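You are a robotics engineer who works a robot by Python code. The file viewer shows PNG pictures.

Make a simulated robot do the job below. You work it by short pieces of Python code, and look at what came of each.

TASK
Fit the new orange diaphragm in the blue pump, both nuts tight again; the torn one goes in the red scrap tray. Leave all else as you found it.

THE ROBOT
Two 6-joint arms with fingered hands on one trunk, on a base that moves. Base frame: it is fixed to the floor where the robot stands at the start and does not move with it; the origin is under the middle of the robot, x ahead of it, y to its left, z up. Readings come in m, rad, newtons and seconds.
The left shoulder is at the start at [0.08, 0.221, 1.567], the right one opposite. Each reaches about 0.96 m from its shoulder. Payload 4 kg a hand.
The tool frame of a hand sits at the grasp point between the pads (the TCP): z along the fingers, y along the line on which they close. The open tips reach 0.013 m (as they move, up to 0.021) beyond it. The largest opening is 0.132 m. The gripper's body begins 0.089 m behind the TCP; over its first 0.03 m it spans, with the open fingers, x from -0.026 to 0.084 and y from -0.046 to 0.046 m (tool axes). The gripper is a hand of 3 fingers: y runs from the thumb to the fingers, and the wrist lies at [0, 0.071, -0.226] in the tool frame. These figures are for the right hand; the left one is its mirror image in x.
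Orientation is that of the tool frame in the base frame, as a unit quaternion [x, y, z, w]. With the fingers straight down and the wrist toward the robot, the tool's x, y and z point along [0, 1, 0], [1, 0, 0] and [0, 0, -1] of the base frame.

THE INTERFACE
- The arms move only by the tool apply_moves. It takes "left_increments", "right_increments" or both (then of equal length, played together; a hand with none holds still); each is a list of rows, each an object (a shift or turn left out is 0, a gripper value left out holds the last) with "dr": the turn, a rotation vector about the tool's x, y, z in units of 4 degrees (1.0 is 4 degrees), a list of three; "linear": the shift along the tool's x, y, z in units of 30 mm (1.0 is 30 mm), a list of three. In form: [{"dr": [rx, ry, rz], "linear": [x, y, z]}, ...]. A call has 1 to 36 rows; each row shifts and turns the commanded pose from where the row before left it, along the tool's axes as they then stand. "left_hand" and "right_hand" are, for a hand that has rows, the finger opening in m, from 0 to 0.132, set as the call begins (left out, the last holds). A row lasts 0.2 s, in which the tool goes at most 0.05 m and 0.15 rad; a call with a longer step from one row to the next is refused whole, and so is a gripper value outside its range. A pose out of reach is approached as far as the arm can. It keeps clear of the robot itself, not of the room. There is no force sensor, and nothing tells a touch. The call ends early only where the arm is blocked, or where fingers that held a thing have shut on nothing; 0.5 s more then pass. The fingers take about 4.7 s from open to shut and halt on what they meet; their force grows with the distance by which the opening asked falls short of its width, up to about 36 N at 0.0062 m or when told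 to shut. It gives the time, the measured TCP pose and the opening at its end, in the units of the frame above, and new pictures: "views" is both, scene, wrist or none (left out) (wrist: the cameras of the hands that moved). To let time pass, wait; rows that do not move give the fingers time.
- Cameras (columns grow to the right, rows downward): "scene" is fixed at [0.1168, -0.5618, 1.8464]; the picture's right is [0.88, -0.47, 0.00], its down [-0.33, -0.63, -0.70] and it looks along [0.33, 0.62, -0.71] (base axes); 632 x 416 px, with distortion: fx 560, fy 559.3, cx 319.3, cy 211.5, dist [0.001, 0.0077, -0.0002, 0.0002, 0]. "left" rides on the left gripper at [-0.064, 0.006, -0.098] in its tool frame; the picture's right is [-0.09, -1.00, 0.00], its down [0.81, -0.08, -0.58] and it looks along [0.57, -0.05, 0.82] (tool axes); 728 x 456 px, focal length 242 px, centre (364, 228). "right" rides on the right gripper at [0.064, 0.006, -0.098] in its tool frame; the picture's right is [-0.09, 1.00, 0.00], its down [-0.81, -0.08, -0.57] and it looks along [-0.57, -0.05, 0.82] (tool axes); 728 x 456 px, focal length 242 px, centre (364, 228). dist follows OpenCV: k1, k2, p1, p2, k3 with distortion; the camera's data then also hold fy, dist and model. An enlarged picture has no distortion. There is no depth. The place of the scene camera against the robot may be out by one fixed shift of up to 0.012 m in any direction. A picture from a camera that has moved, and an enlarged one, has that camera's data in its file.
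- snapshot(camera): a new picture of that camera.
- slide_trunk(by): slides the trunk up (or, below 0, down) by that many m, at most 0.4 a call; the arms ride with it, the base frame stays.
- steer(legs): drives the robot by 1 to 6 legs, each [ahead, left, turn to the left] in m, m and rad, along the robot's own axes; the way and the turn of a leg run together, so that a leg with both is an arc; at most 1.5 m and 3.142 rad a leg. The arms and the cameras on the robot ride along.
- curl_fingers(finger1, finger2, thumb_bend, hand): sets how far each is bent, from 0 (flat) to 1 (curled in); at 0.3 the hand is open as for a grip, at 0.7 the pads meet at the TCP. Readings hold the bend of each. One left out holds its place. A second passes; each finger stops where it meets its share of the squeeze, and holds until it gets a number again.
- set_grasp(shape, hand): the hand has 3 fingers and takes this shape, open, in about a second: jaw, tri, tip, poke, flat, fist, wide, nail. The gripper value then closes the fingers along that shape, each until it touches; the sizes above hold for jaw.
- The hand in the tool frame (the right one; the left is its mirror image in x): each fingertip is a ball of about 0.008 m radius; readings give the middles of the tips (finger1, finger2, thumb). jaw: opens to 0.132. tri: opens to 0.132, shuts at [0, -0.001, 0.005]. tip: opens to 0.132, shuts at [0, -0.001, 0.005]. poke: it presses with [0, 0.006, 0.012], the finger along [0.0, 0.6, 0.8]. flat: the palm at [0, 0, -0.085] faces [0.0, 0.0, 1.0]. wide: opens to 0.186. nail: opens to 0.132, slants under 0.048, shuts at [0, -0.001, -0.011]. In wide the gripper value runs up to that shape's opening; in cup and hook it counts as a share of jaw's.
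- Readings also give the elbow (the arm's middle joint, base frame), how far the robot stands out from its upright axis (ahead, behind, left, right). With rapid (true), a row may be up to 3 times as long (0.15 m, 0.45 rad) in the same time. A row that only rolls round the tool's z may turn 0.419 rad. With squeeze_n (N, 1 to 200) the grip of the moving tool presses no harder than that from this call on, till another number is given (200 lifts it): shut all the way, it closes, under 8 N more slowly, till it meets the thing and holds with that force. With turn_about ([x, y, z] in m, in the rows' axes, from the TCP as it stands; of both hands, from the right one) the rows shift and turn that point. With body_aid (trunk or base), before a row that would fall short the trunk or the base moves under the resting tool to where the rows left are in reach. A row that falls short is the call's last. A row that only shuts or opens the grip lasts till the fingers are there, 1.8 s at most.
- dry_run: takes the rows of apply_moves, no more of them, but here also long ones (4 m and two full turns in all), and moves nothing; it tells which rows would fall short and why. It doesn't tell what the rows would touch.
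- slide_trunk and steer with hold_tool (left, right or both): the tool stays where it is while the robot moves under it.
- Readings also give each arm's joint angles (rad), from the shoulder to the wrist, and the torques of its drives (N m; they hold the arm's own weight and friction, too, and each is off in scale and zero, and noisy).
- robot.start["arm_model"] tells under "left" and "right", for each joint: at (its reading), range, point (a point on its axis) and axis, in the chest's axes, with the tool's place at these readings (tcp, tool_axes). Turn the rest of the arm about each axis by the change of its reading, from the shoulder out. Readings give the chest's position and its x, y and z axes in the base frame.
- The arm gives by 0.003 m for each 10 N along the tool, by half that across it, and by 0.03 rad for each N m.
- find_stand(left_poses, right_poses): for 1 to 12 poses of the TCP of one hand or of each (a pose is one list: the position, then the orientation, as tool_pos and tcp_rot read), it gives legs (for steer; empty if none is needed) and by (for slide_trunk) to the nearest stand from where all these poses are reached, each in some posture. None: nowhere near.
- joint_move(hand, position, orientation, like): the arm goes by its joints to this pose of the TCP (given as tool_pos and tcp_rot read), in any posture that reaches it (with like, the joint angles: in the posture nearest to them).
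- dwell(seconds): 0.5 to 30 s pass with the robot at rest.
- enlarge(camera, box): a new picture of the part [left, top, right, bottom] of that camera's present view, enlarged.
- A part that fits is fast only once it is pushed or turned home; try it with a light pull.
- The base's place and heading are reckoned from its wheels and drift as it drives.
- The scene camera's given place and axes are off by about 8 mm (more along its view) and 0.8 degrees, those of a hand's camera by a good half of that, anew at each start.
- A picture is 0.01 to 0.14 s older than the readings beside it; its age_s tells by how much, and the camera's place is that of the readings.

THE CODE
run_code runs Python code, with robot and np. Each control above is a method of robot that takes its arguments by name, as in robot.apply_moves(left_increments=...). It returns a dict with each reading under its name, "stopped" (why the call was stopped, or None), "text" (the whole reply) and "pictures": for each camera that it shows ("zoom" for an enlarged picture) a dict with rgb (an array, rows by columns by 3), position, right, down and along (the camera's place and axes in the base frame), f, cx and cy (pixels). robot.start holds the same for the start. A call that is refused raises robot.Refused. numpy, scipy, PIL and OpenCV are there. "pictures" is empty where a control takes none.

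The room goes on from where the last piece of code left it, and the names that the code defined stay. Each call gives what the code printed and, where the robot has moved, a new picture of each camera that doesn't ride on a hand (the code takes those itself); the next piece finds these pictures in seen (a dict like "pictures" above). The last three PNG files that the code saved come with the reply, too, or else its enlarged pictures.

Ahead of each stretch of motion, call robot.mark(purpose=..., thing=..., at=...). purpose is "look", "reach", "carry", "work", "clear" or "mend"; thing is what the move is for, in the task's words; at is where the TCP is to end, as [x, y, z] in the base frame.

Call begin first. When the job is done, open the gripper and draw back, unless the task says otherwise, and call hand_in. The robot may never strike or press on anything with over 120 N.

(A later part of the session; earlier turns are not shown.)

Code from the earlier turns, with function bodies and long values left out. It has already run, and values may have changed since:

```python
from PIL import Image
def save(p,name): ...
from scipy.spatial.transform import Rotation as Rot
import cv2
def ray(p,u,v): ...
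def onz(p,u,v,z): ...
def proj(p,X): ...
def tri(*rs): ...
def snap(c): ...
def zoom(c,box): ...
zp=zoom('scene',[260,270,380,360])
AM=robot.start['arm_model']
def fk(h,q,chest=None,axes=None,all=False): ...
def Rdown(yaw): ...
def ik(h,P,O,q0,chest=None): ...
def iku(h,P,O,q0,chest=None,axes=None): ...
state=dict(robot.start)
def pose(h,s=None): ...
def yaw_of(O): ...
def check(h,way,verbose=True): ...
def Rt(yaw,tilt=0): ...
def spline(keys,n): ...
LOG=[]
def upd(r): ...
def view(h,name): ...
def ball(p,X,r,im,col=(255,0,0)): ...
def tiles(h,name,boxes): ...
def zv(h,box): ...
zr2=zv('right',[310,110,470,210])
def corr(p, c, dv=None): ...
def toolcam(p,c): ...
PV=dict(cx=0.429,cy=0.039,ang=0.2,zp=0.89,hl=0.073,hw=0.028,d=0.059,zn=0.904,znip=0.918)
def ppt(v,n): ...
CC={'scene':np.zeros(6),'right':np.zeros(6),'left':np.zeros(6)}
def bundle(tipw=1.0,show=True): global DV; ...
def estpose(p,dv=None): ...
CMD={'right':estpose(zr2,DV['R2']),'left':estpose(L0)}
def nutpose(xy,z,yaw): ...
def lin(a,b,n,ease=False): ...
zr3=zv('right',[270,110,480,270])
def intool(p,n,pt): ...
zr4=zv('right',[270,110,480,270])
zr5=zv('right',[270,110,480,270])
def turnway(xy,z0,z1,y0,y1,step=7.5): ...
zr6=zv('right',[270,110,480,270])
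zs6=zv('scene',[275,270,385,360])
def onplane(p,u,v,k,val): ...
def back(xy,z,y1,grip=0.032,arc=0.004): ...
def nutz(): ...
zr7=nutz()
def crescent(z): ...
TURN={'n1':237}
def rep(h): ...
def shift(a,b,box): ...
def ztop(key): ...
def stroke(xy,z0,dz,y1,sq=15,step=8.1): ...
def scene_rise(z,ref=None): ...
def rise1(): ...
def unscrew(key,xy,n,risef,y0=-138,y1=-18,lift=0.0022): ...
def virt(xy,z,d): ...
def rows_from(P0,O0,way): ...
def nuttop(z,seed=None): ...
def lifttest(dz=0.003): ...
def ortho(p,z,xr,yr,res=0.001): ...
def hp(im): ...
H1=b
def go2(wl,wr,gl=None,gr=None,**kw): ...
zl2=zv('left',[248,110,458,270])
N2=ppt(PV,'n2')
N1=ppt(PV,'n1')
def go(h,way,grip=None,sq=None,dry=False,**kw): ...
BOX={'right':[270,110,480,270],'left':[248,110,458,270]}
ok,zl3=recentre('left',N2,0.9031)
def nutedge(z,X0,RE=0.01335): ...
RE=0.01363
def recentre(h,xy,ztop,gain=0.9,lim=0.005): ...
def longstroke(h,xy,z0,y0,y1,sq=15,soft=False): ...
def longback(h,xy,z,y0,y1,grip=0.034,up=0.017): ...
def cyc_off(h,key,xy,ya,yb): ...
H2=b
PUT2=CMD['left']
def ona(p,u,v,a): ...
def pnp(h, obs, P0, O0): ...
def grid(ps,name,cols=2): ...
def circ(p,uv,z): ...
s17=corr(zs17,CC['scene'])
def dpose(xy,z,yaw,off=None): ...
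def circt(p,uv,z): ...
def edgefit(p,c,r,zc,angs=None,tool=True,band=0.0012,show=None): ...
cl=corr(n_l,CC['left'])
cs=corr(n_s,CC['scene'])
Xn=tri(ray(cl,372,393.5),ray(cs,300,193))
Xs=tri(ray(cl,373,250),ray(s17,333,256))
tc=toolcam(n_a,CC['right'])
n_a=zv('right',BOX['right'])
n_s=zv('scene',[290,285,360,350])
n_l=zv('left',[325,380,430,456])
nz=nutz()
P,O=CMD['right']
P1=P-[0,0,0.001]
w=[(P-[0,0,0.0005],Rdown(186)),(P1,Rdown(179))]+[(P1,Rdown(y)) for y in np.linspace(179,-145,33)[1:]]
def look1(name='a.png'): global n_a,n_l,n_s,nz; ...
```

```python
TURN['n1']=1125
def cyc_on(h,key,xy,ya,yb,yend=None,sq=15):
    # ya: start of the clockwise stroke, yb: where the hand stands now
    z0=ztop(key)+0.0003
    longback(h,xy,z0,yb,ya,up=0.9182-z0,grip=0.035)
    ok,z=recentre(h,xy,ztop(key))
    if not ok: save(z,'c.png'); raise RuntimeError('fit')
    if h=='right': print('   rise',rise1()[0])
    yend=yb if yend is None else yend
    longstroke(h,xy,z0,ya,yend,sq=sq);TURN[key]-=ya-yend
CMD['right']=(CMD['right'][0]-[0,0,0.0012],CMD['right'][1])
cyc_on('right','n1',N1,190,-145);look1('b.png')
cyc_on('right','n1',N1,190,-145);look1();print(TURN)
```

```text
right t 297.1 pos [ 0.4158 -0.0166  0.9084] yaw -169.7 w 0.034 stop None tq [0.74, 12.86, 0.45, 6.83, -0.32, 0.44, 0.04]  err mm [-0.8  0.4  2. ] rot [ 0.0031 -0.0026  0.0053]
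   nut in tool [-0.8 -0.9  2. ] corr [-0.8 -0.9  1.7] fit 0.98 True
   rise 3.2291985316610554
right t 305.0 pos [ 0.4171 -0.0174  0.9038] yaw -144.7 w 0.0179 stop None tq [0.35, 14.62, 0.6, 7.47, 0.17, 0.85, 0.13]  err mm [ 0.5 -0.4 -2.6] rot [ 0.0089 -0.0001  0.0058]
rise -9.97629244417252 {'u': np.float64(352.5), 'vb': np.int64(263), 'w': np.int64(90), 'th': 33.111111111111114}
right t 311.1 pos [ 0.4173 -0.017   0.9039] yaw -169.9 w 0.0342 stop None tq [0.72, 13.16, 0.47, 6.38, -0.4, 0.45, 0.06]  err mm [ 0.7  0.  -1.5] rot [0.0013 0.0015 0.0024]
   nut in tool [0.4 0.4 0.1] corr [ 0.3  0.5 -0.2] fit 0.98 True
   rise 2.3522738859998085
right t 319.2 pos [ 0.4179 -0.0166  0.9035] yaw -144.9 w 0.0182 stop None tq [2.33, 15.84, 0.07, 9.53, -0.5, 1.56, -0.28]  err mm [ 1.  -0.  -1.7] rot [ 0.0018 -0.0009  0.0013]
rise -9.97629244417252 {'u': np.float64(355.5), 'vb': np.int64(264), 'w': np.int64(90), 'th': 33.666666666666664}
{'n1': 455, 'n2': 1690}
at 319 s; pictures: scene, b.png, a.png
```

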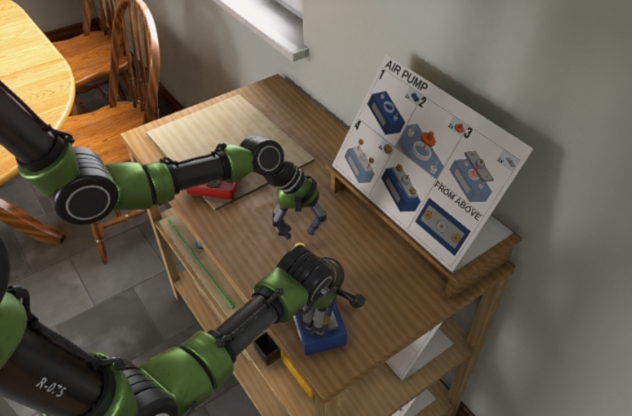

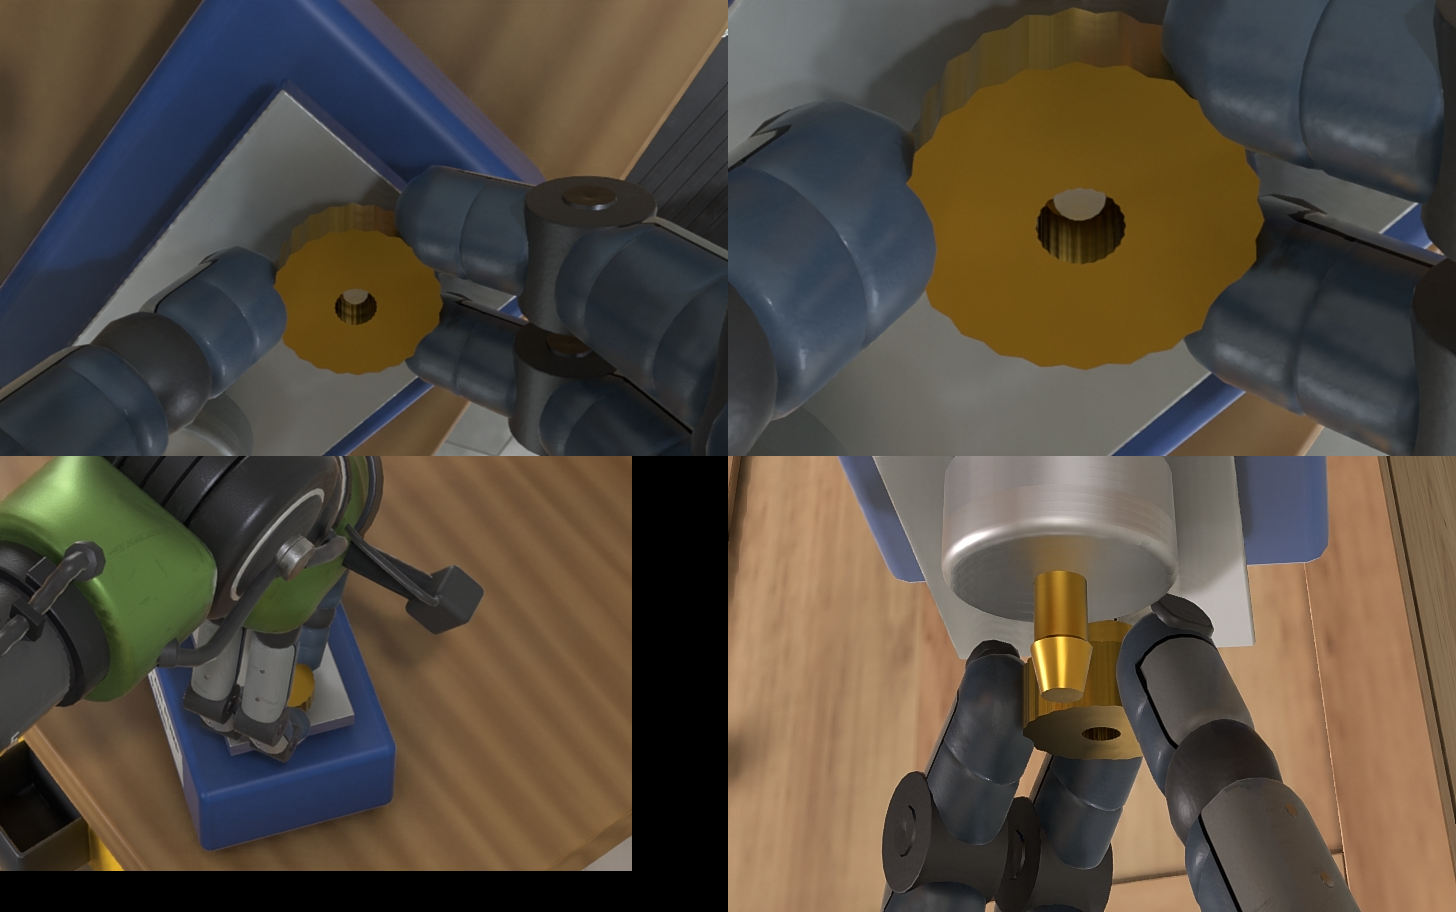

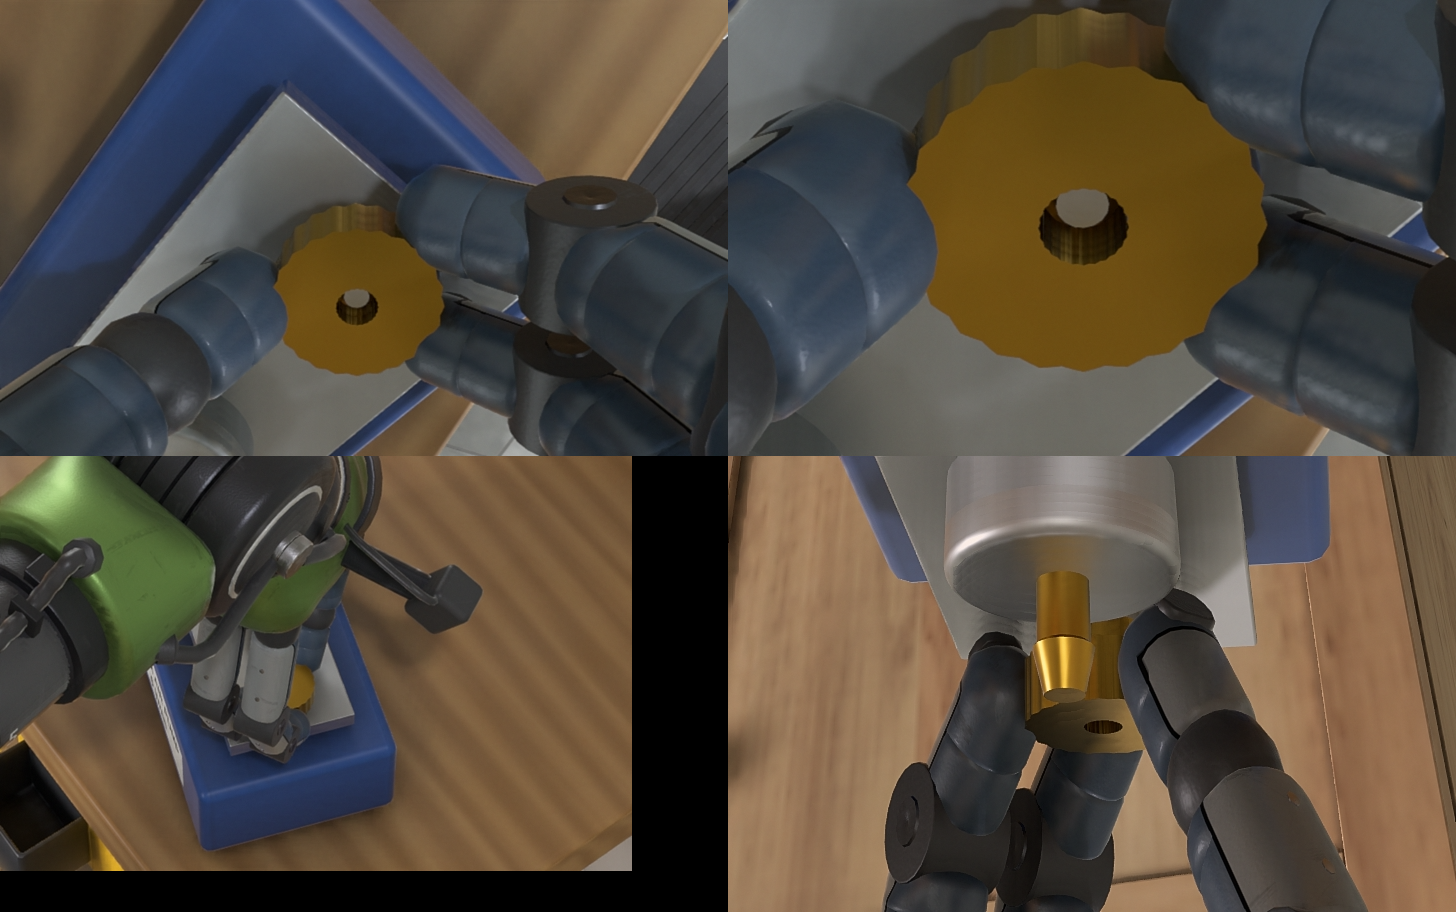

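```python
def longstroke(h,xy,z0,y0,y1,sq=15,dz=-0.0007):
    P,O=CMD[h];g=nutpose(xy,z0,y0)
    if np.linalg.norm(g[0]-P)<0.001: w=[(P,O)];c=P
    else: w=[g]*5;c=g[0]
    sg=np.sign(y1-y0)
    w+=[nutpose(c,c[2]+dz,y0+sg*7)];y0+=sg*7
    n=min(36-len(w),int(np.ceil(abs(y1-y0)/10.5)))
    w+=[nutpose(c,c[2]+dz,y) for y in np.linspace(y0,y1,n+1)[1:]]
    return go(h,w,grip=0.0,sq=sq)
cyc_on('right','n1',N1,190,-145);look1();print(TURN)
```

```text
right t 325.3 pos [ 0.418  -0.0171  0.9037] yaw -169.8 w 0.0362 stop None tq [-0.1, 12.87, -0.24, 6.65, -0.34, 0.49, 0.12]  err mm [ 1.4 -0.1 -0.8] rot [0.0069 0.002  0.004 ]
   nut in tool [-0.4  0.4  0. ] corr [ 0.4 -0.3 -0.3] fit 1.00 True
   rise 1.4301009483022364
right t 333.8 pos [ 0.416  -0.0169  0.9018] yaw -144.8 w 0.0199 stop None tq [1.48, 11.51, 0.1, 6.87, -0.24, 0.43, 0.01]  err mm [-1.   0.4 -1.7] rot [ 0.0008 -0.0072  0.004 ]
rise -9.97629244417252 {'u': np.float64(350.5), 'vb': np.int64(266), 'w': np.int64(90), 'th': 30.444444444444443}
{'n1': 120, 'n2': 1690}
at 334 s; pictures: scene, a.png
```

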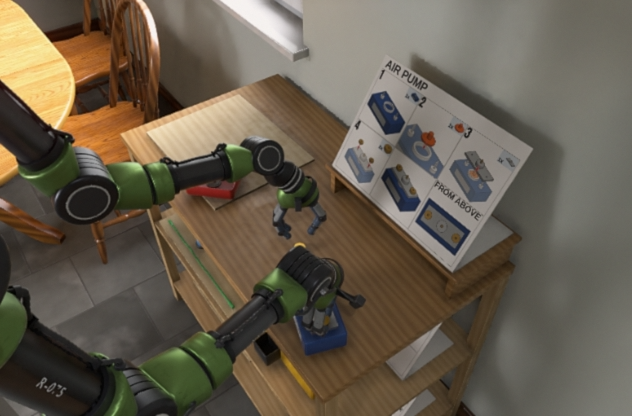

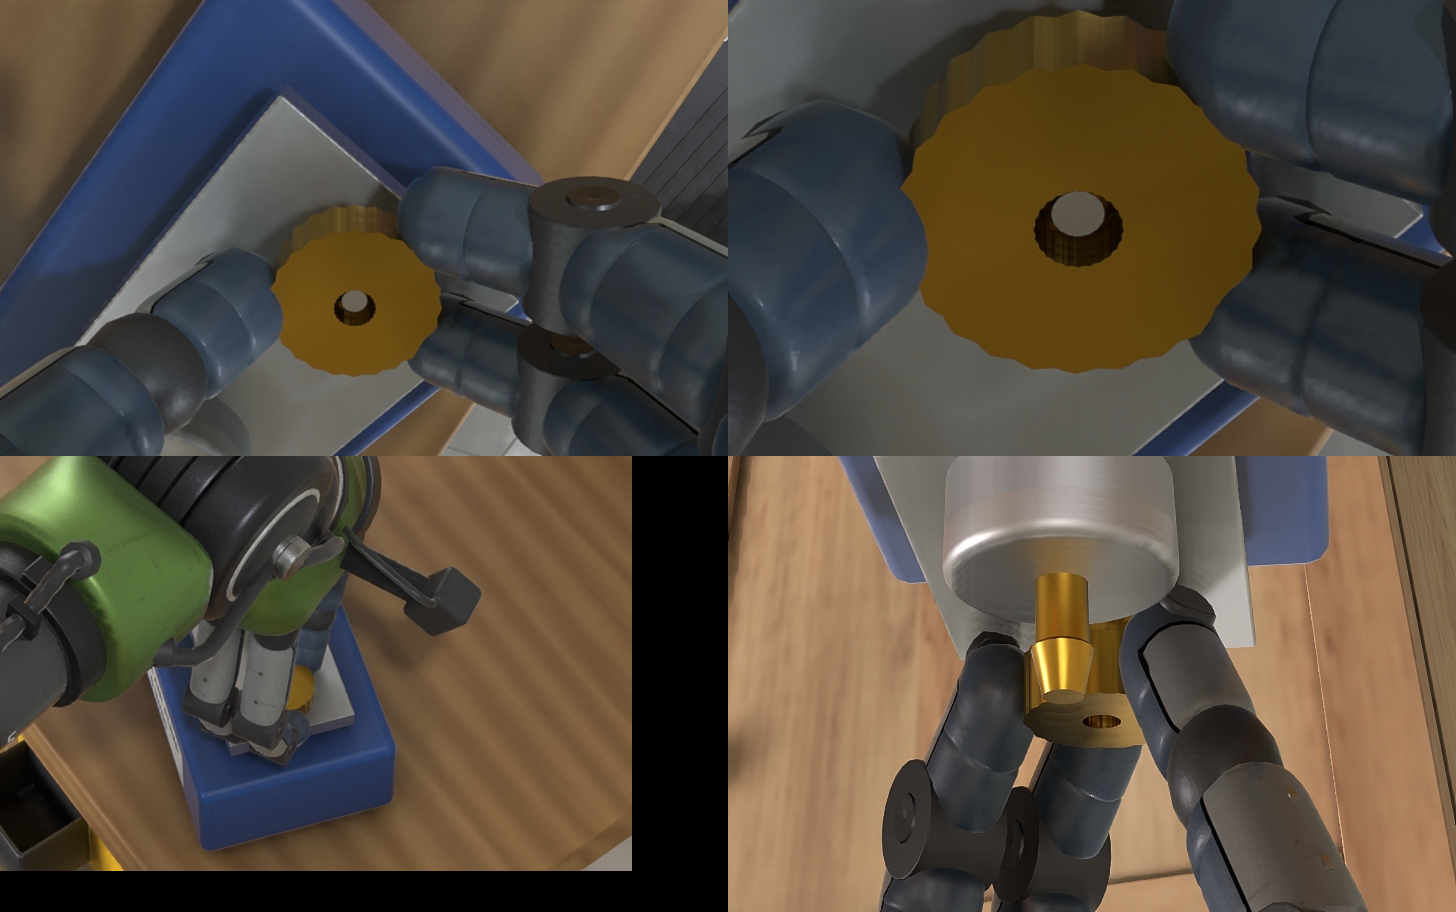

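```python
def phase(z):
    c,_,fr=nutedge(z,[0,0,0],RE)
    tc=toolcam(z,CC[z['h']]);im=cv2.GaussianBlur(z['rgb'].astype(np.float32),(0,0),0.8)
    th=np.linspace(0,2*np.pi,720,endpoint=False);rr=np.arange(RE-0.0009,RE+0.0009,0.00002)
    X=np.stack([c[0]+np.outer(np.cos(th),rr),c[1]+np.outer(np.sin(th),rr),np.full((len(th),len(rr)),c[2])],-1)
    uv=proj(tc,X.reshape(-1,3)).reshape(len(th),len(rr),2).astype(np.float32)
    pr=cv2.remap(im,uv[...,0],uv[...,1],cv2.INTER_CUBIC);gm=np.linalg.norm(pr[:,10:]-pr[:,:-10],axis=2)
    r=rr[gm.argmax(1)+5]-RE;ok=np.abs(r)<0.00045
    F=np.sum((r-r[ok].mean())[ok]*np.exp(24j*th[ok]))/ok.sum()
    return round(np.degrees(np.angle(F))/24%15,2),round(abs(F)*1e3,3),(c*1000).round(1)
print(phase(zr3),phase(zr4),phase(zr5),phase(zr6))
z0=ztop('n1')+0.0005
longback('right',N1,z0,-145,70,up=0.9182-z0,grip=0.031)
ok,z=recentre('right',N1,ztop('n1'));print(phase(z));save(z,'b.png')
assert ok
longstroke('right',N1,z0,70,-30,sq=28,dz=-0.0002);look1();print(phase(n_a),phase(nz))
```

```text
(np.float64(11.42), np.float64(0.09), array([-1. ,  0.2,  0.1])) (np.float64(9.99), np.float64(0.071), array([-2. ,  0.8,  0.1])) (np.float64(9.66), np.float64(0.068), array([-1.9,  0.9,  0.2])) (np.float64(9.92), np.float64(0.081), array([-1.7,  0.9,  0.1]))
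right t 338.3 pos [ 0.4156 -0.0166  0.9019] yaw 70.3 w 0.0327 stop None tq [0.49, 18.24, 0.12, 5.16, -0.29, -0.49, 0.07]  err mm [-1.   0.4 -1.9] rot [0.0063 0.0009 0.0053]
   nut in tool [ 0.1 -0.9 -0.5] corr [ 0.4  0.8 -1. ] fit 0.98 True
(np.float64(10.39), np.float64(0.091), array([ 0.1, -0.9, -0.5]))
right t 342.0 pos [ 0.4166 -0.0155  0.9022] yaw -29.6 w 0.0214 stop None tq [2.05, 18.55, 0.65, 5.84, -0.05, -0.9, 0.41]  err mm [-0.   1.5 -1.4] rot [0.     0.     0.0072]
rise 0.147216274089954 {'u': np.float64(352.0), 'vb': np.int64(269), 'w': np.int64(89), 'th': 28.88888888888889}
(np.float64(8.27), np.float64(0.082), array([-1. , -0. ,  0.3])) (np.float64(8.32), np.float64(0.072), array([-1.2, -0. ,  0.4]))
at 342 s; pictures: scene, b.png, a.png
```

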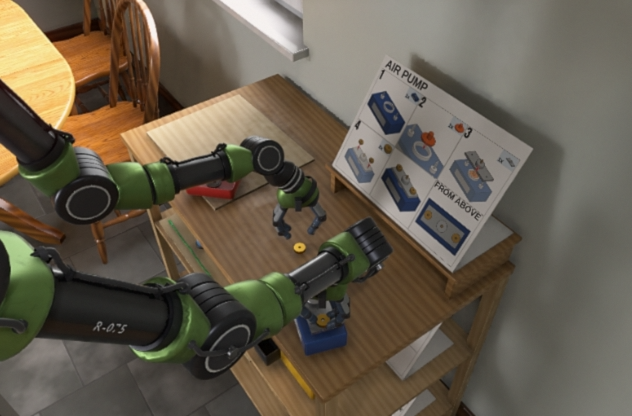

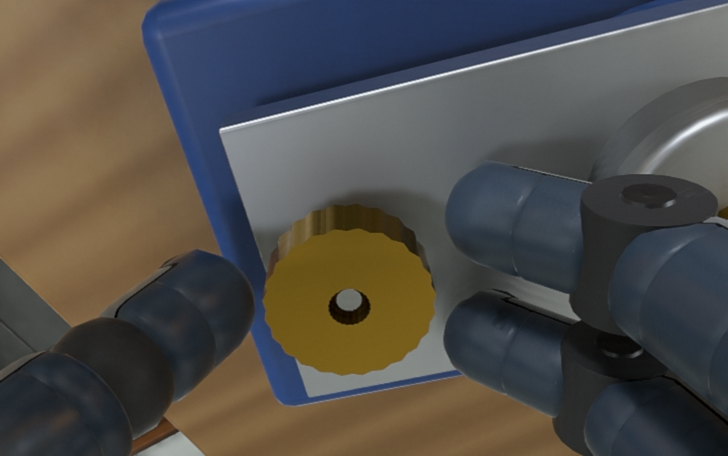

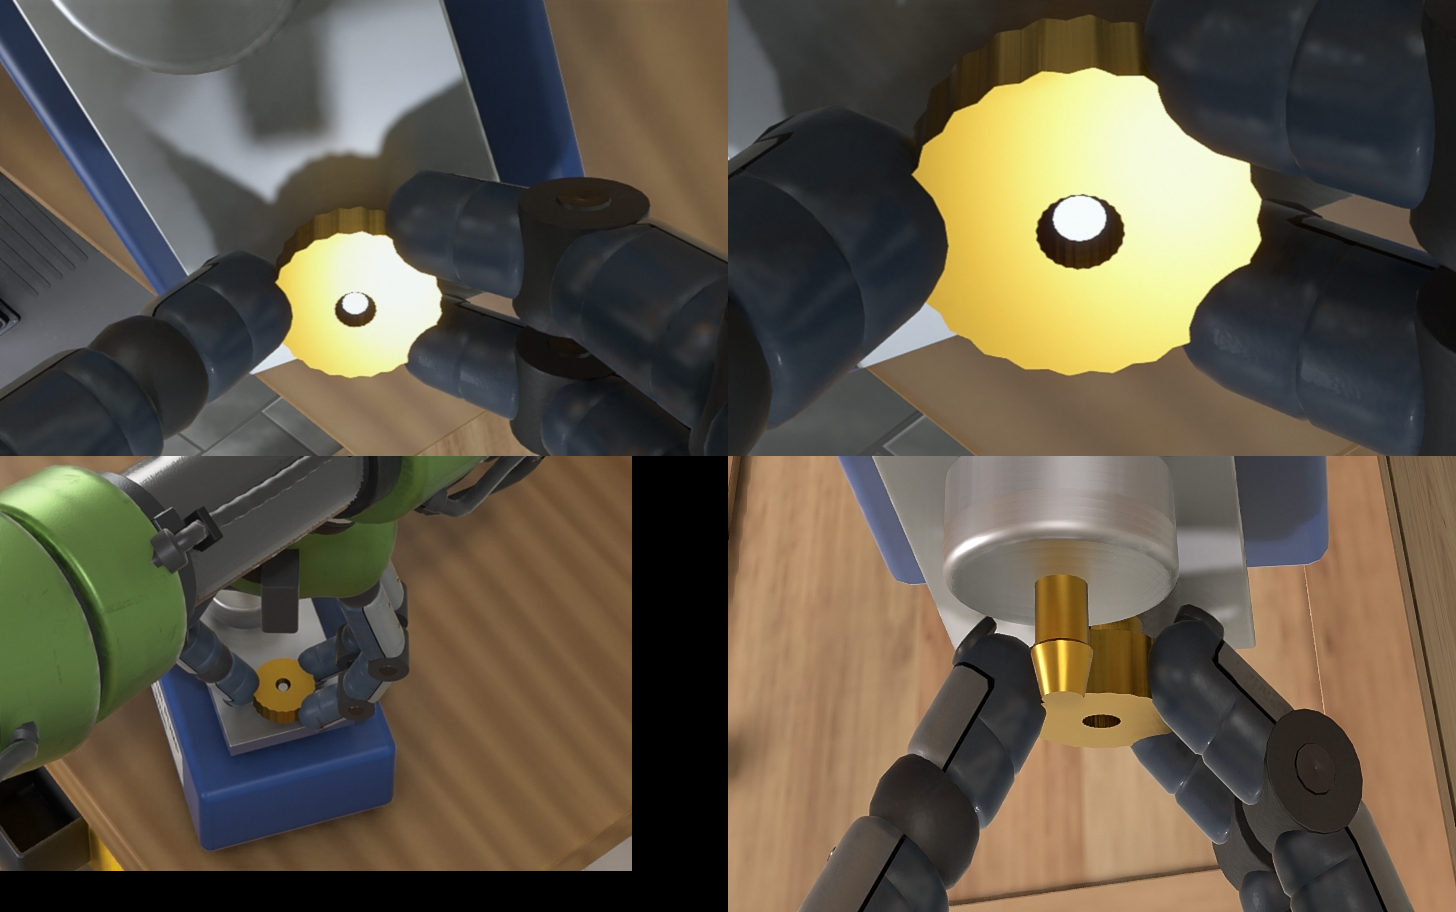

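```python
def tighten(h,step,n,sbox,ebox,sq=None):
    zb_={'right':[314,180,434,256],'left':[300,170,420,246]}[h]
    p0=phase(zv(h,BOX[h]))[0];s0=zv('scene',sbox)
    for i in range(n):
        P,O=CMD[h];y=yaw_of(O);k=int(np.ceil(step/5))
        go(h,[(P,Rdown(y-step*(j+1)/k)) for j in range(k)],sq=sq)
        z=zv(h,BOX[h]);s=zv('scene',sbox);p=phase(z);cc,w=shift(s0,s,ebox)
        dp=(p[0]-p0+7.5)%15-7.5;rot=np.degrees(w[1,0])
        print('   phase',p,'slip %.2f'%dp,'pump rot %.2f'%rot,w[:,2],'tips',state[h+'_fingertips'])
        p0=p[0]
        if abs(dp)>1.2 or abs(rot)>0.8: break
    grid([z,s,s0],'a.png')
tighten('right',20,4,[275,270,385,360],(180,325,410,405))
```

```text
right t 343.3 pos [ 0.4169 -0.0156  0.9021] yaw -49.9 w 0.0213 stop None tq [1.9, 15.36, 0.32, 6.27, 0.27, -1.15, 0.48]  err mm [ 0.3  1.4 -1.5] rot [ 0.0044 -0.0005  0.0023]
   phase (np.float64(8.1), np.float64(0.082), array([-1. ,  0. ,  0.4])) slip -0.18 pump rot -0.00 [-0.1101 -0.0501] tips [[0.0117, 0.015, 0.0031], [-0.0117, 0.0152, 0.0042], [0.0, -0.0181, 0.0024]]
right t 344.7 pos [ 0.4176 -0.0157  0.9021] yaw -69.8 w 0.0213 stop None tq [0.46, 15.76, 0.35, 6.64, 0.53, -0.9, 0.48]  err mm [ 1.   1.3 -1.5] rot [0.0036 0.0027 0.0029]
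   phase (np.float64(7.86), np.float64(0.074), array([-1.2, -0.1,  0.8])) slip -0.24 pump rot 0.03 [-0.2522 -0.2841] tips [[0.0117, 0.015, 0.0031], [-0.0117, 0.0152, 0.0042], [0.0, -0.0181, 0.0024]]
right t 346.0 pos [ 0.4178 -0.016   0.9019] yaw -89.8 w 0.0213 stop None tq [0.97, 13.27, 0.67, 6.19, 0.68, -0.67, 0.48]  err mm [ 1.2  1.  -1.7] rot [0.006 0.002 0.004]
   phase (np.float64(7.44), np.float64(0.077), array([-1.5, -0.2,  1. ])) slip -0.42 pump rot -0.03 [-0.5578 -0.1621] tips [[0.0117, 0.015, 0.0031], [-0.0117, 0.0152, 0.0042], [0.0, -0.0181, 0.0024]]
right t 347.6 pos [ 0.4165 -0.0168  0.902 ] yaw -109.5 w 0.0213 stop None tq [0.11, 11.55, 0.49, 6.25, 0.47, -0.83, 0.56]  err mm [-0.1  0.2 -1.6] rot [0.0066 0.0029 0.0096]
   phase (np.float64(5.28), np.float64(0.071), array([-1.6, -0.4,  1. ])) slip -2.16 pump rot -0.01 [-0.9982  0.0496] tips [[0.0117, 0.015, 0.0031], [-0.0117, 0.0152, 0.0042], [0.0, -0.0181, 0.0024]]
at 348 s; pictures: scene, a.png
```

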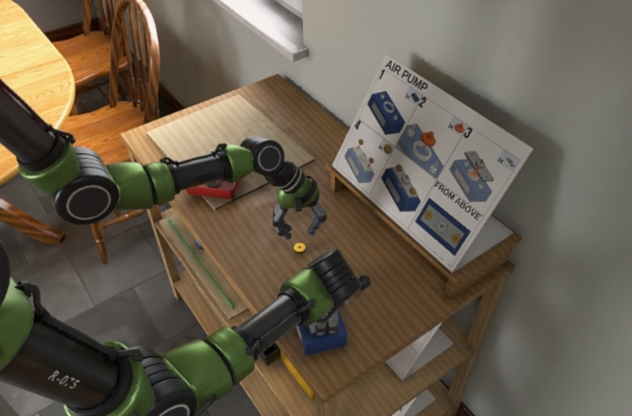

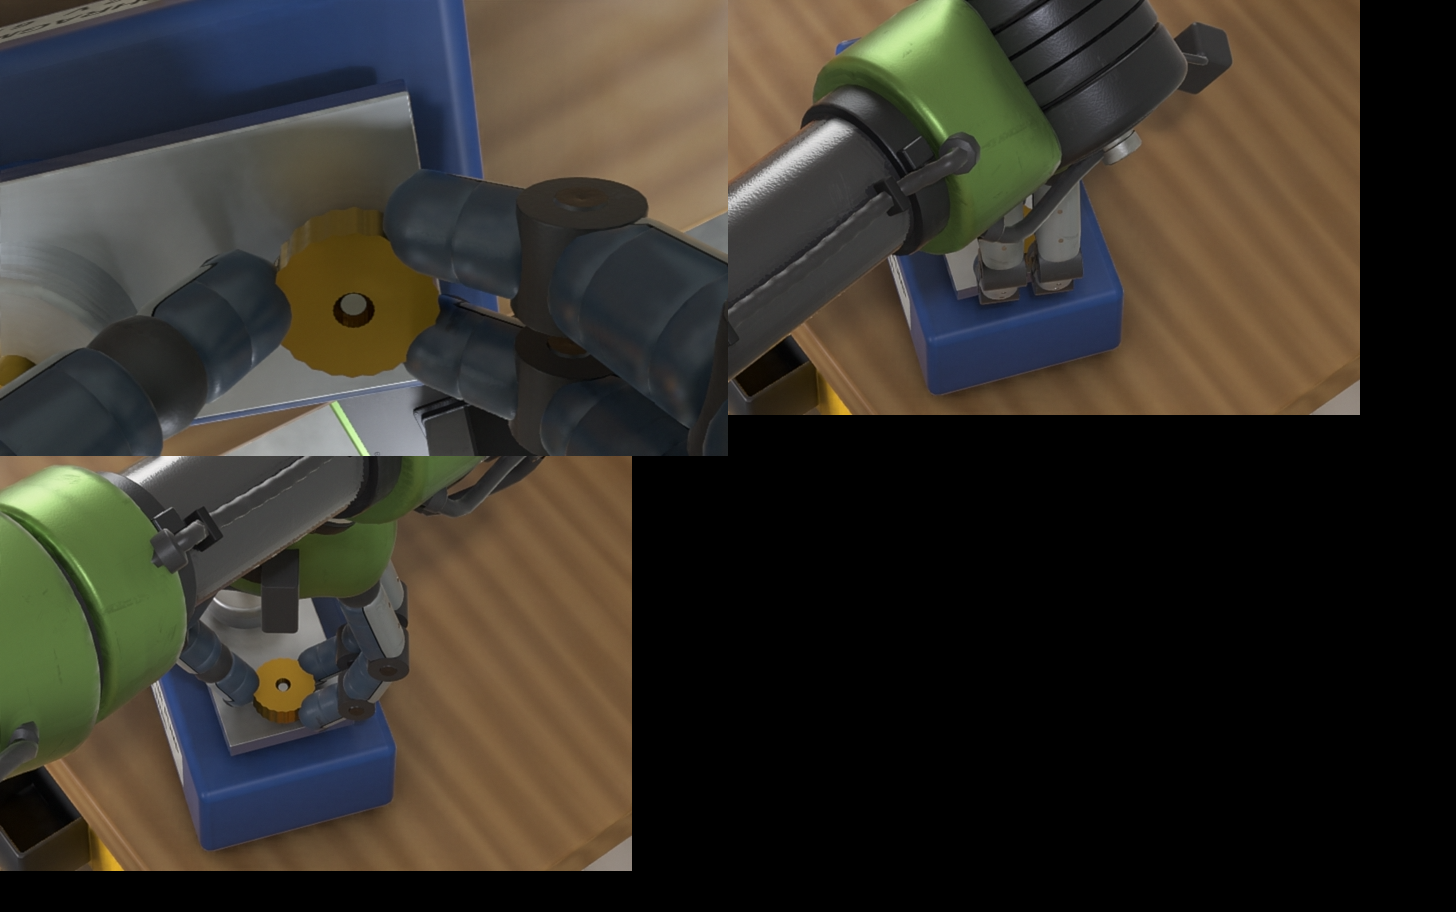

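```python
tighten('right',10,1,[275,270,385,360],(180,325,410,405))
z=zv('right',BOX['right'])
Image.fromarray(np.hstack([cv2.resize(zr4['rgb'][285:345,331:391],None,fx=8,fy=8,interpolation=cv2.INTER_CUBIC),cv2.resize(z['rgb'][280:340,323:383],None,fx=8,fy=8,interpolation=cv2.INTER_CUBIC)])).save('b.png');print(crescent(nutz()))
```

```text
right t 348.5 pos [ 0.4164 -0.017   0.902 ] yaw -119.5 w 0.0213 stop None tq [0.33, 11.61, 0.34, 7.23, 0.31, -0.27, 0.44]  err mm [-0.2  0.  -1.6] rot [0.0088 0.0018 0.0079]
   phase (np.float64(2.34), np.float64(0.073), array([-1.5, -0.5,  1.1])) slip -3.29 pump rot -0.01 [-0.0517  0.0762] tips [[0.0117, 0.015, 0.0031], [-0.0117, 0.0152, 0.0042], [0.0, -0.0181, 0.0024]]
{'u': np.float64(347.5), 'vb': np.int64(269), 'w': np.int64(90), 'th': 27.0}
at 348 s; pictures: scene, a.png, b.png
```

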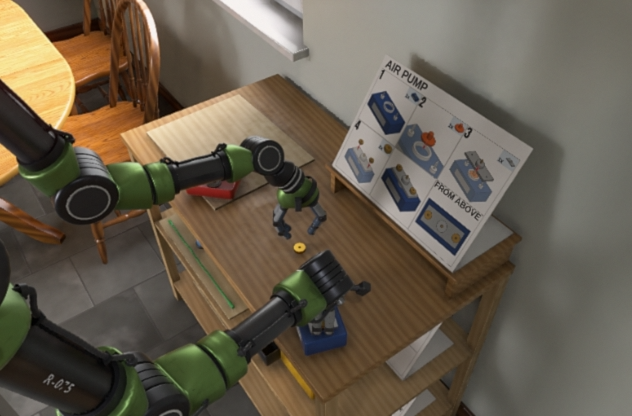

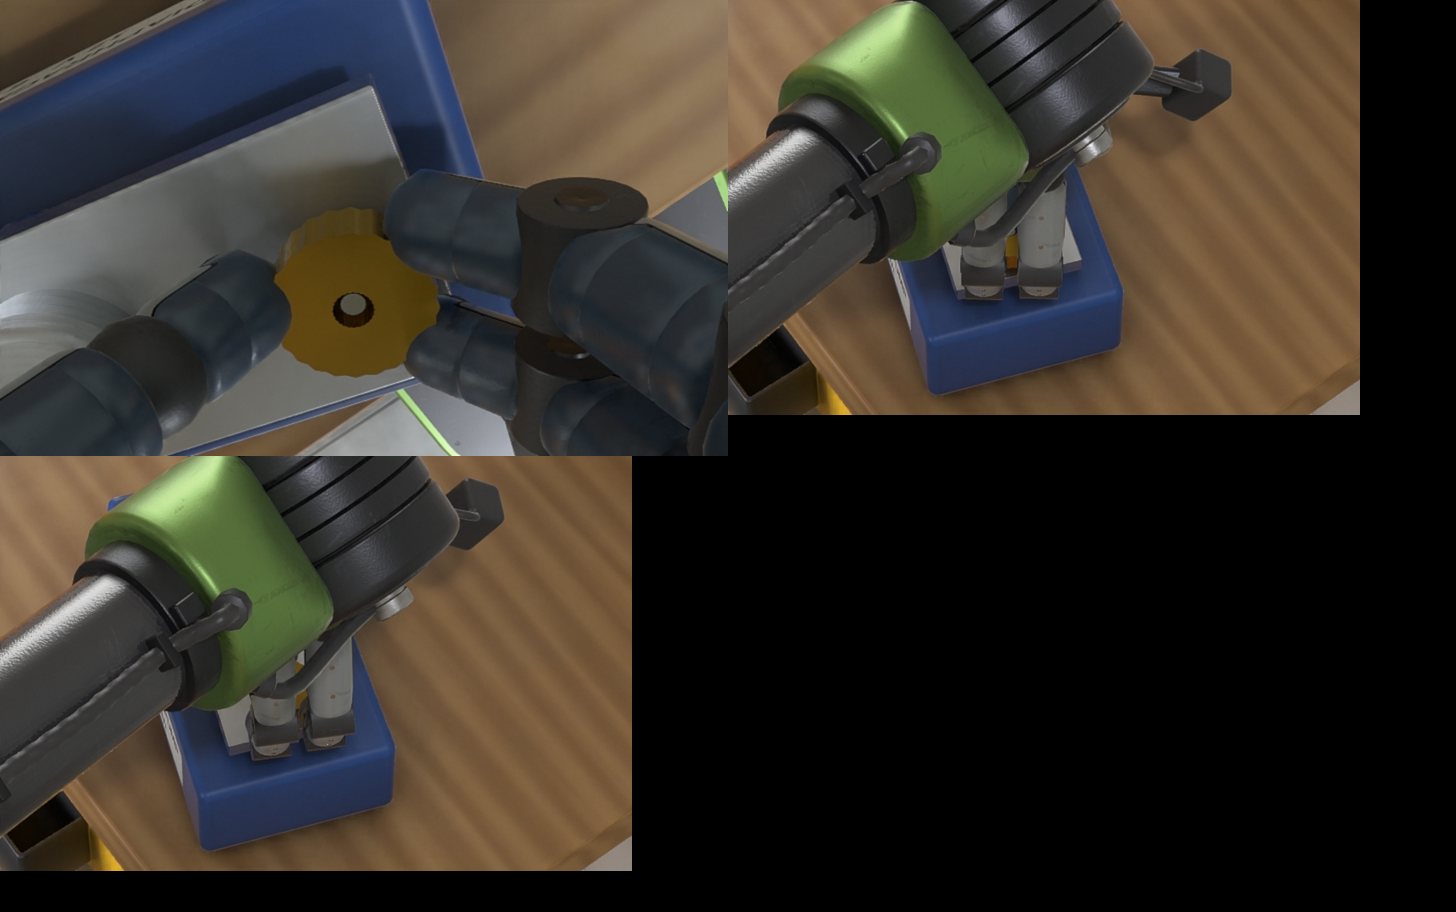

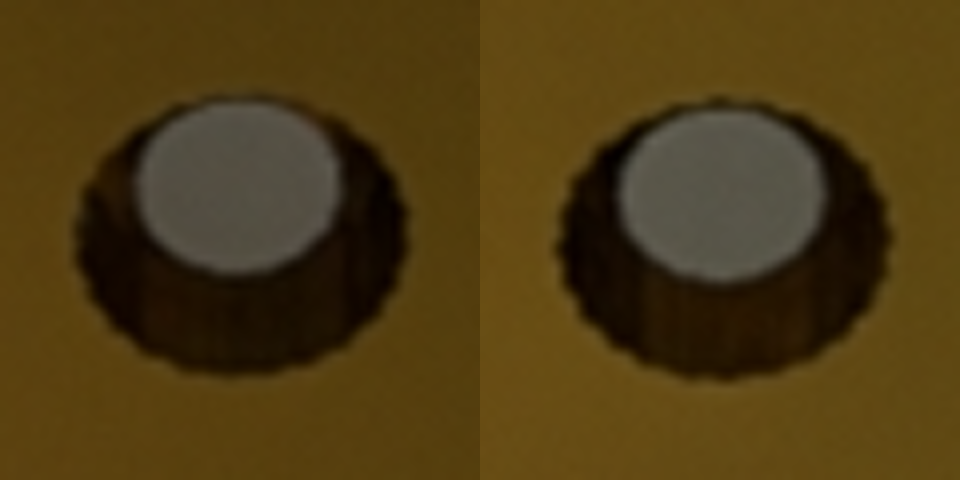

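```python
P,O=CMD['right']
robot.mark(purpose='clear',thing='near nut of the pump',at=[P[0],P[1],P[2]+0.03])
go('right',[(P,O)]+[(P+[0,0,d],O) for d in (0.007,0.018,0.03)],grip=0.031)
z=zv('right',[304,130,434,230]);save(z,'a.png')
def phase(z,z0=0):
    c,_,fr=nutedge(z,[0,0,z0],RE)
    tc=toolcam(z,CC[z['h']]);im=cv2.GaussianBlur(z['rgb'].astype(np.float32),(0,0),0.8)
    th=np.linspace(0,2*np.pi,720,endpoint=False);rr=np.arange(RE-0.0009,RE+0.0009,0.00002)
    X=np.stack([c[0]+np.outer(np.cos(th),rr),c[1]+np.outer(np.sin(th),rr),np.full((len(th),len(rr)),c[2])],-1)
    uv=proj(tc,X.reshape(-1,3)).reshape(len(th),len(rr),2).astype(np.float32)
    pr=cv2.remap(im,uv[...,0],uv[...,1],cv2.INTER_CUBIC);gm=np.linalg.norm(pr[:,10:]-pr[:,:-10],axis=2)
    r=rr[gm.argmax(1)+5]-RE;ok=np.abs(r)<0.00045
    F=np.sum((r-r[ok].mean())[ok]*np.exp(24j*th[ok]))/ok.sum()
    return round(np.degrees(np.angle(F))/24%15,2),round(abs(F)*1e3,3),(c*1000).round(1)
def studdepth(z,z0=0):
    c,_,fr=nutedge(z,[0,0,z0],RE);tc=toolcam(z,CC[z['h']]);s=1 if z['h']=='right' else -1
    far=[(70,290)] if s==1 else [(-110,110)]
    hole,_=edgefit(z,c[:2],0.0034,c[2],far,band=0.0005)
    k=(tc['position'][0]-c[0])/(c[2]-tc['position'][2])
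    st,_=edgefit(z,c[:2]+[k*0.0021,0],0.002,c[2],far,band=0.0006)
    return round((st[0]-hole[0])/k,3),hole,st
print(phase(z,0.03));print('now',studdepth(z,0.03));print('start',studdepth(zr2,0.04),studdepth(zr3),studdepth(zr4));print('117',studdepth(zr7));print('left start',studdepth(zl3),studdepth(zl2,0.04))
```

```text
right t 350.4 pos [ 0.4155 -0.0176  0.9347] yaw -119.9 w 0.0319 stop None tq [0.58, 13.36, 0.3, 6.98, 0.22, 0.24, 0.16]  err mm [-1.1 -0.6  1.1] rot [ 0.0019 -0.0005  0.0016]
(np.float64(2.32), np.float64(0.092), array([-0.4, -1.7, 31.6]))
now (np.float64(1.957), array([-0.46, -1.75,  3.32]), array([ 0.47, -1.7 ,  2.07]))
start (np.float64(1.908), array([-2.25, -0.55,  3.36]), array([-1.39, -0.5 ,  2.07])) (np.float64(1.966), array([-1.12,  0.25,  3.31]), array([0.14, 0.3 , 2.08])) (np.float64(2.012), array([-1.98,  0.87,  3.31]), array([-0.67,  0.9 ,  2.09]))
117 (np.float64(2.287), array([-0.11,  0.46,  3.34]), array([1.32, 0.5 , 2.02]))
left start (np.float64(1.962), array([-0.24,  0.04,  3.31]), array([-1.49,  0.16,  2.06])) (np.float64(2.064), array([ 4.79, -1.46,  3.29]), array([ 3.78, -1.36,  2.11]))
at 350 s; pictures: scene, a.png
```

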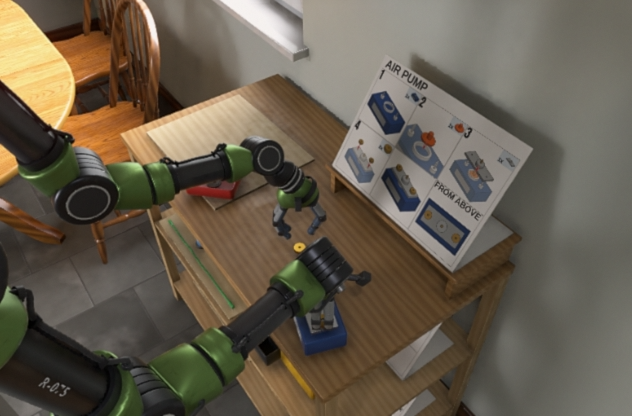

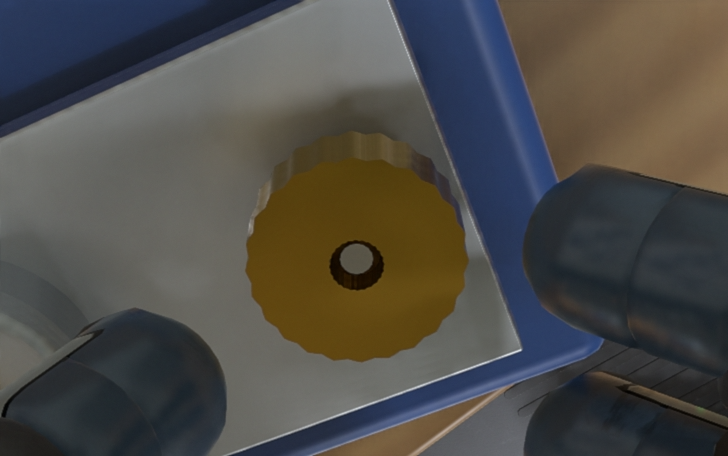

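```python
print(studdepth(nz),studdepth(n_a))
for b_ in ([330,165,405,212],[325,160,410,215]):
    zz_=zv('right',b_);print(studdepth(zz_,0.031))
im=np.array(Image.open('b.png'))
for off in (240,722): 
    col=im[:,off-12:off+12].astype(float).mean(1);g=np.gradient(col[:,2]);g2=np.gradient(col[:,0]);print(np.argmin(g[200:320])+200,np.argmax(g2[330:420])+330,np.argmax(g[60:150])+60)
```

```text
(np.float64(1.984), array([-1.15,  0.05,  3.35]), array([0.12, 0.1 , 2.05])) (np.float64(1.97), array([-1.  ,  0.03,  3.27]), array([0.26, 0.06, 2.09]))
(np.float64(1.916), array([-0.23, -1.7 ,  3.36]), array([ 0.68, -1.63,  2.01]))
(np.float64(1.936), array([-0.33, -1.73,  3.35]), array([ 0.59, -1.67,  2.02]))
275 372 103
283 380 111
at 350 s; pictures: 469_zoom.png, 470_zoom.png
```

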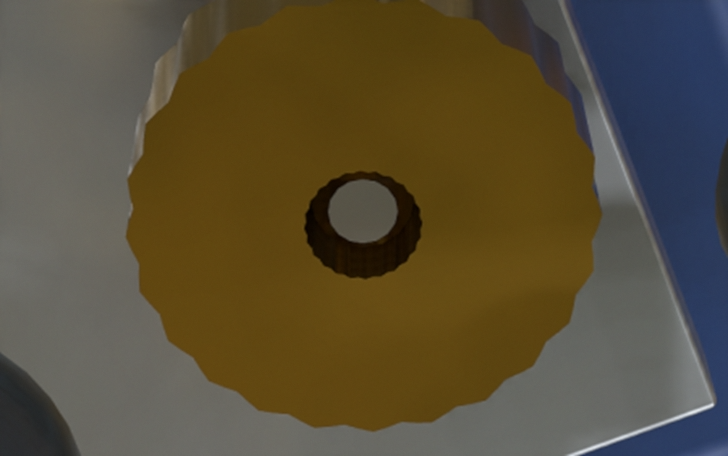

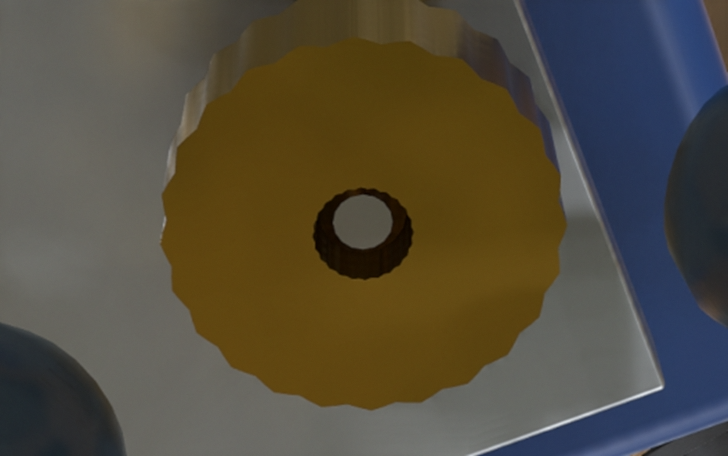

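```python
def twist(h,s):
    m=AM[h];q=s[h+'_joint angles'];Rm=np.eye(3);ax=[]
    for i in range(7):
        a=np.array(m['axis'][i]);ax.append(Rm@a)
        if np.linalg.norm(a)>.5: Rm=Rm@Rot.from_rotvec(a/np.linalg.norm(a)*(q[i]-m['at'][i])).as_matrix()
    O=Rm@np.array(m['tool_axes']).T;M=np.linalg.solve(np.array(ax[4:]),np.array(s[h+'_joint torques'][4:]))
    return (O.T@M)@np.array([0,-0.071,0.231])/0.231
for s in LOG:
    if s['t']<46 or s['t']>280: print(s['t'],'yaw %.0f'%yaw_of(pose('right',s)[1]),'w',s['right_grip_width'],'twist %.2f'%twist('right',s))
```

```text
4.5 yaw -95 w 0.0691 twist -0.01
6.4 yaw -133 w 0.0387 twist 0.14
7.9 yaw -135 w 0.0353 twist 0.11
9.8 yaw -135 w 0.0205 twist 0.23
11.3 yaw -115 w 0.0203 twist 0.02
15.2 yaw -18 w 0.0204 twist -0.04
19.9 yaw -138 w 0.0322 twist 0.14
25.1 yaw -18 w 0.0199 twist -0.08
29.8 yaw -138 w 0.032 twist 0.12
35.0 yaw -18 w 0.0197 twist -0.18
39.7 yaw -138 w 0.0317 twist 0.20
45.0 yaw -18 w 0.0205 twist -0.14
282.1 yaw -169 w 0.0186 twist 0.19
283.6 yaw -169 w 0.0183 twist 0.10
291.1 yaw -145 w 0.0172 twist 0.14
297.1 yaw -170 w 0.034 twist 0.14
305.0 yaw -145 w 0.0179 twist 0.19
311.1 yaw -170 w 0.0342 twist 0.21
319.2 yaw -145 w 0.0182 twist 0.08
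325.3 yaw -170 w 0.0362 twist 0.25
333.8 yaw -145 w 0.0199 twist 0.20
338.3 yaw 70 w 0.0327 twist 0.11
342.0 yaw -30 w 0.0214 twist 0.13
343.3 yaw -50 w 0.0213 twist 0.09
344.7 yaw -70 w 0.0213 twist 0.13
346.0 yaw -90 w 0.0213 twist 0.16
347.6 yaw -109 w 0.0213 twist 0.19
348.5 yaw -120 w 0.0213 twist 0.32
350.4 yaw -120 w 0.0319 twist 0.18
at 350 s; pictures: none, as the robot has not moved
```

```python
z=zv('left',[248,70,458,230]);X,_,fr=nutedge(z,[0,0,0.06],RE);print(X,fr)
P,O=CMD['right'];Pl,Ol=CMD['left'];n=8
wr=spline([(0,*P,-120),(0.3,0.42,-0.055,0.945,-122),(1,0.43,-0.21,0.94,-130)],n)
Pg=Pl+Ol@np.array([X[0]*0.7,X[1]*0.7,X[2]-0.0012])
wl=lin((Pl,Ol),(Pg,Ol),n,True)
t=robot.dry_run(left_increments=rows_from(*CMD['left'],wl),right_increments=rows_from(*CMD['right'],wr))['text'];print(t,Pg,PUT2[0])
if t.startswith('every') and fr>0.8 and abs(X[2]-0.06)<0.003:
    robot.mark(purpose='reach',thing='far nut of the pump',at=Pg.tolist())
    go2(wl,wr)
    z=zv('left',BOX['left']);X,_,fr=nutedge(z,[0,0,0.001],RE);print(X,fr);save(z,'a.png')
    s_=zv('scene',[260,270,380,360]);grid([zp,s_],'b.png')
```

```text
[-0.0009  0.0003  0.0606] 1.0
every row is in reach
left fingertips at the last pose, as now bent (base frame): [[0.467, 0.247, 0.83], [0.457, 0.226, 0.831], [0.51, 0.214, 0.831]]
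right fingertips at the last pose, as now bent (base frame): [[0.424, -0.237, 0.934], [0.406, -0.221, 0.934], [0.446, -0.192, 0.935]] [0.4851 0.2257 0.8361] [0.485  0.225  0.8355]
left t 352.7 pos [0.486  0.2255 0.8365] yaw 154.5 w 0.0345 stop None tq [0.63, 12.48, -2.37, 6.64, 0.16, 0.57, 0.44]  err mm [ 0.9 -0.2  0.4] rot [ 0.      0.     -0.0084]
right t 352.7 pos [ 0.4292 -0.2106  0.9391] yaw -129.6 w 0.0319 stop None tq [2.07, 10.67, -0.01, 6.58, 0.36, -0.02, -0.09]  err mm [-0.8 -0.6 -0.9] rot [0.0096 0.0029 0.0066]
[-0.0003  0.0005  0.0013] 1.0
at 353 s; pictures: scene, a.png, b.png
```

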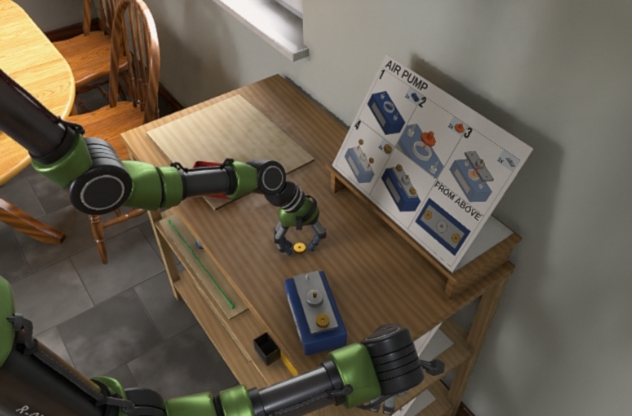

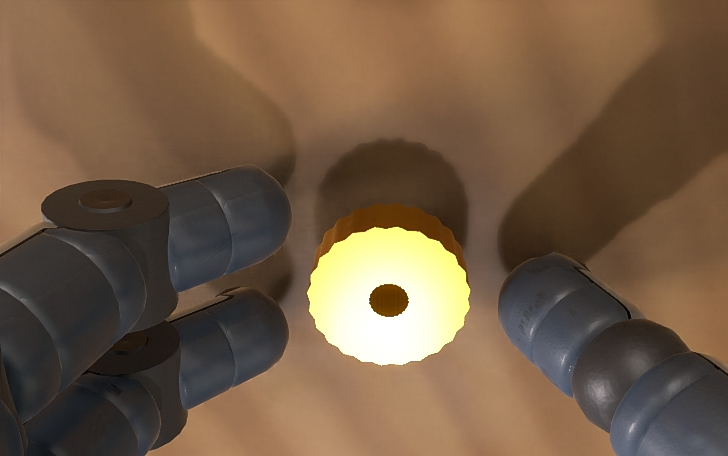

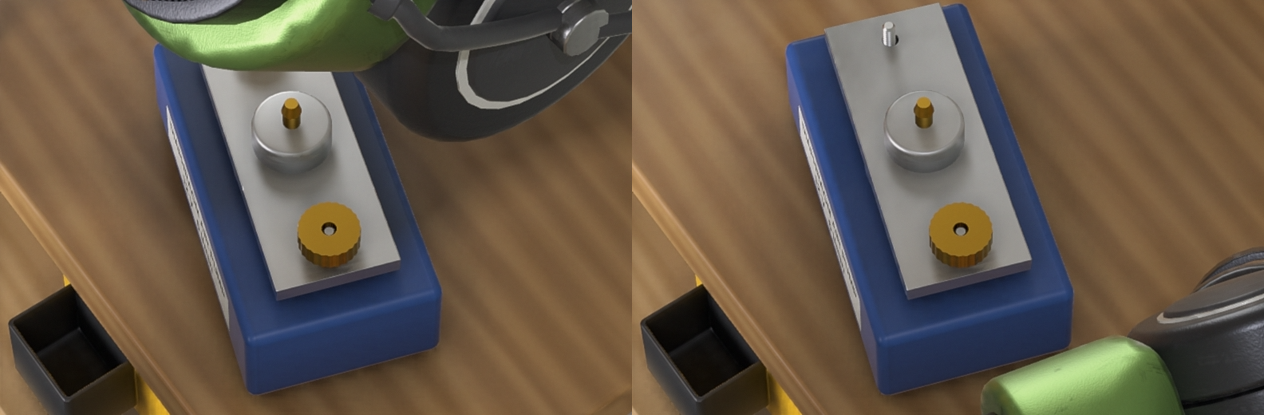

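```python
SB2=[270,240,350,320];s_stud=zv('scene',SB2)
go('left',[CMD['left']],grip=0.0,sq=15)
assert 0.015<state['left_grip_width']<0.024
P,O=CMD['left']
w=spline([(0,*P,155),(0.1,P[0],P[1],0.85,155),(0.42,0.472,0.19,0.925,155),(0.75,N2[0]+0.004,N2[1]+0.012,0.934,155),(0.88,N2[0],N2[1],0.927,155),(1,N2[0],N2[1],0.9195,155)],14)
robot.mark(purpose='carry',thing='far nut of the pump',at=[N2[0],N2[1],0.907])
go('left',w)
m_a=zv('left',BOX['left']);m_s=zv('scene',SB2);grid([m_a,H2,m_s,s_stud],'a.png');save(view('right','R30'),'b.png')
```

```text
left t 354.0 pos [0.4863 0.2254 0.8347] yaw 154.5 w 0.0174 stop None tq [0.59, 11.73, -2.28, 6.72, 0.12, 0.39, 0.47]  err mm [ 1.2 -0.3 -1.4] rot [ 0.      0.     -0.0084]
left t 357.4 pos [0.4398 0.0961 0.9199] yaw 154.5 w 0.0174 stop None tq [1.07, 10.34, -2.39, 7.4, 0.08, 0.71, 0.4]  err mm [-0.2 -1.   0.4] rot [ 0.0006  0.0028 -0.0084]
at 357 s; pictures: scene, a.png, b.png
```

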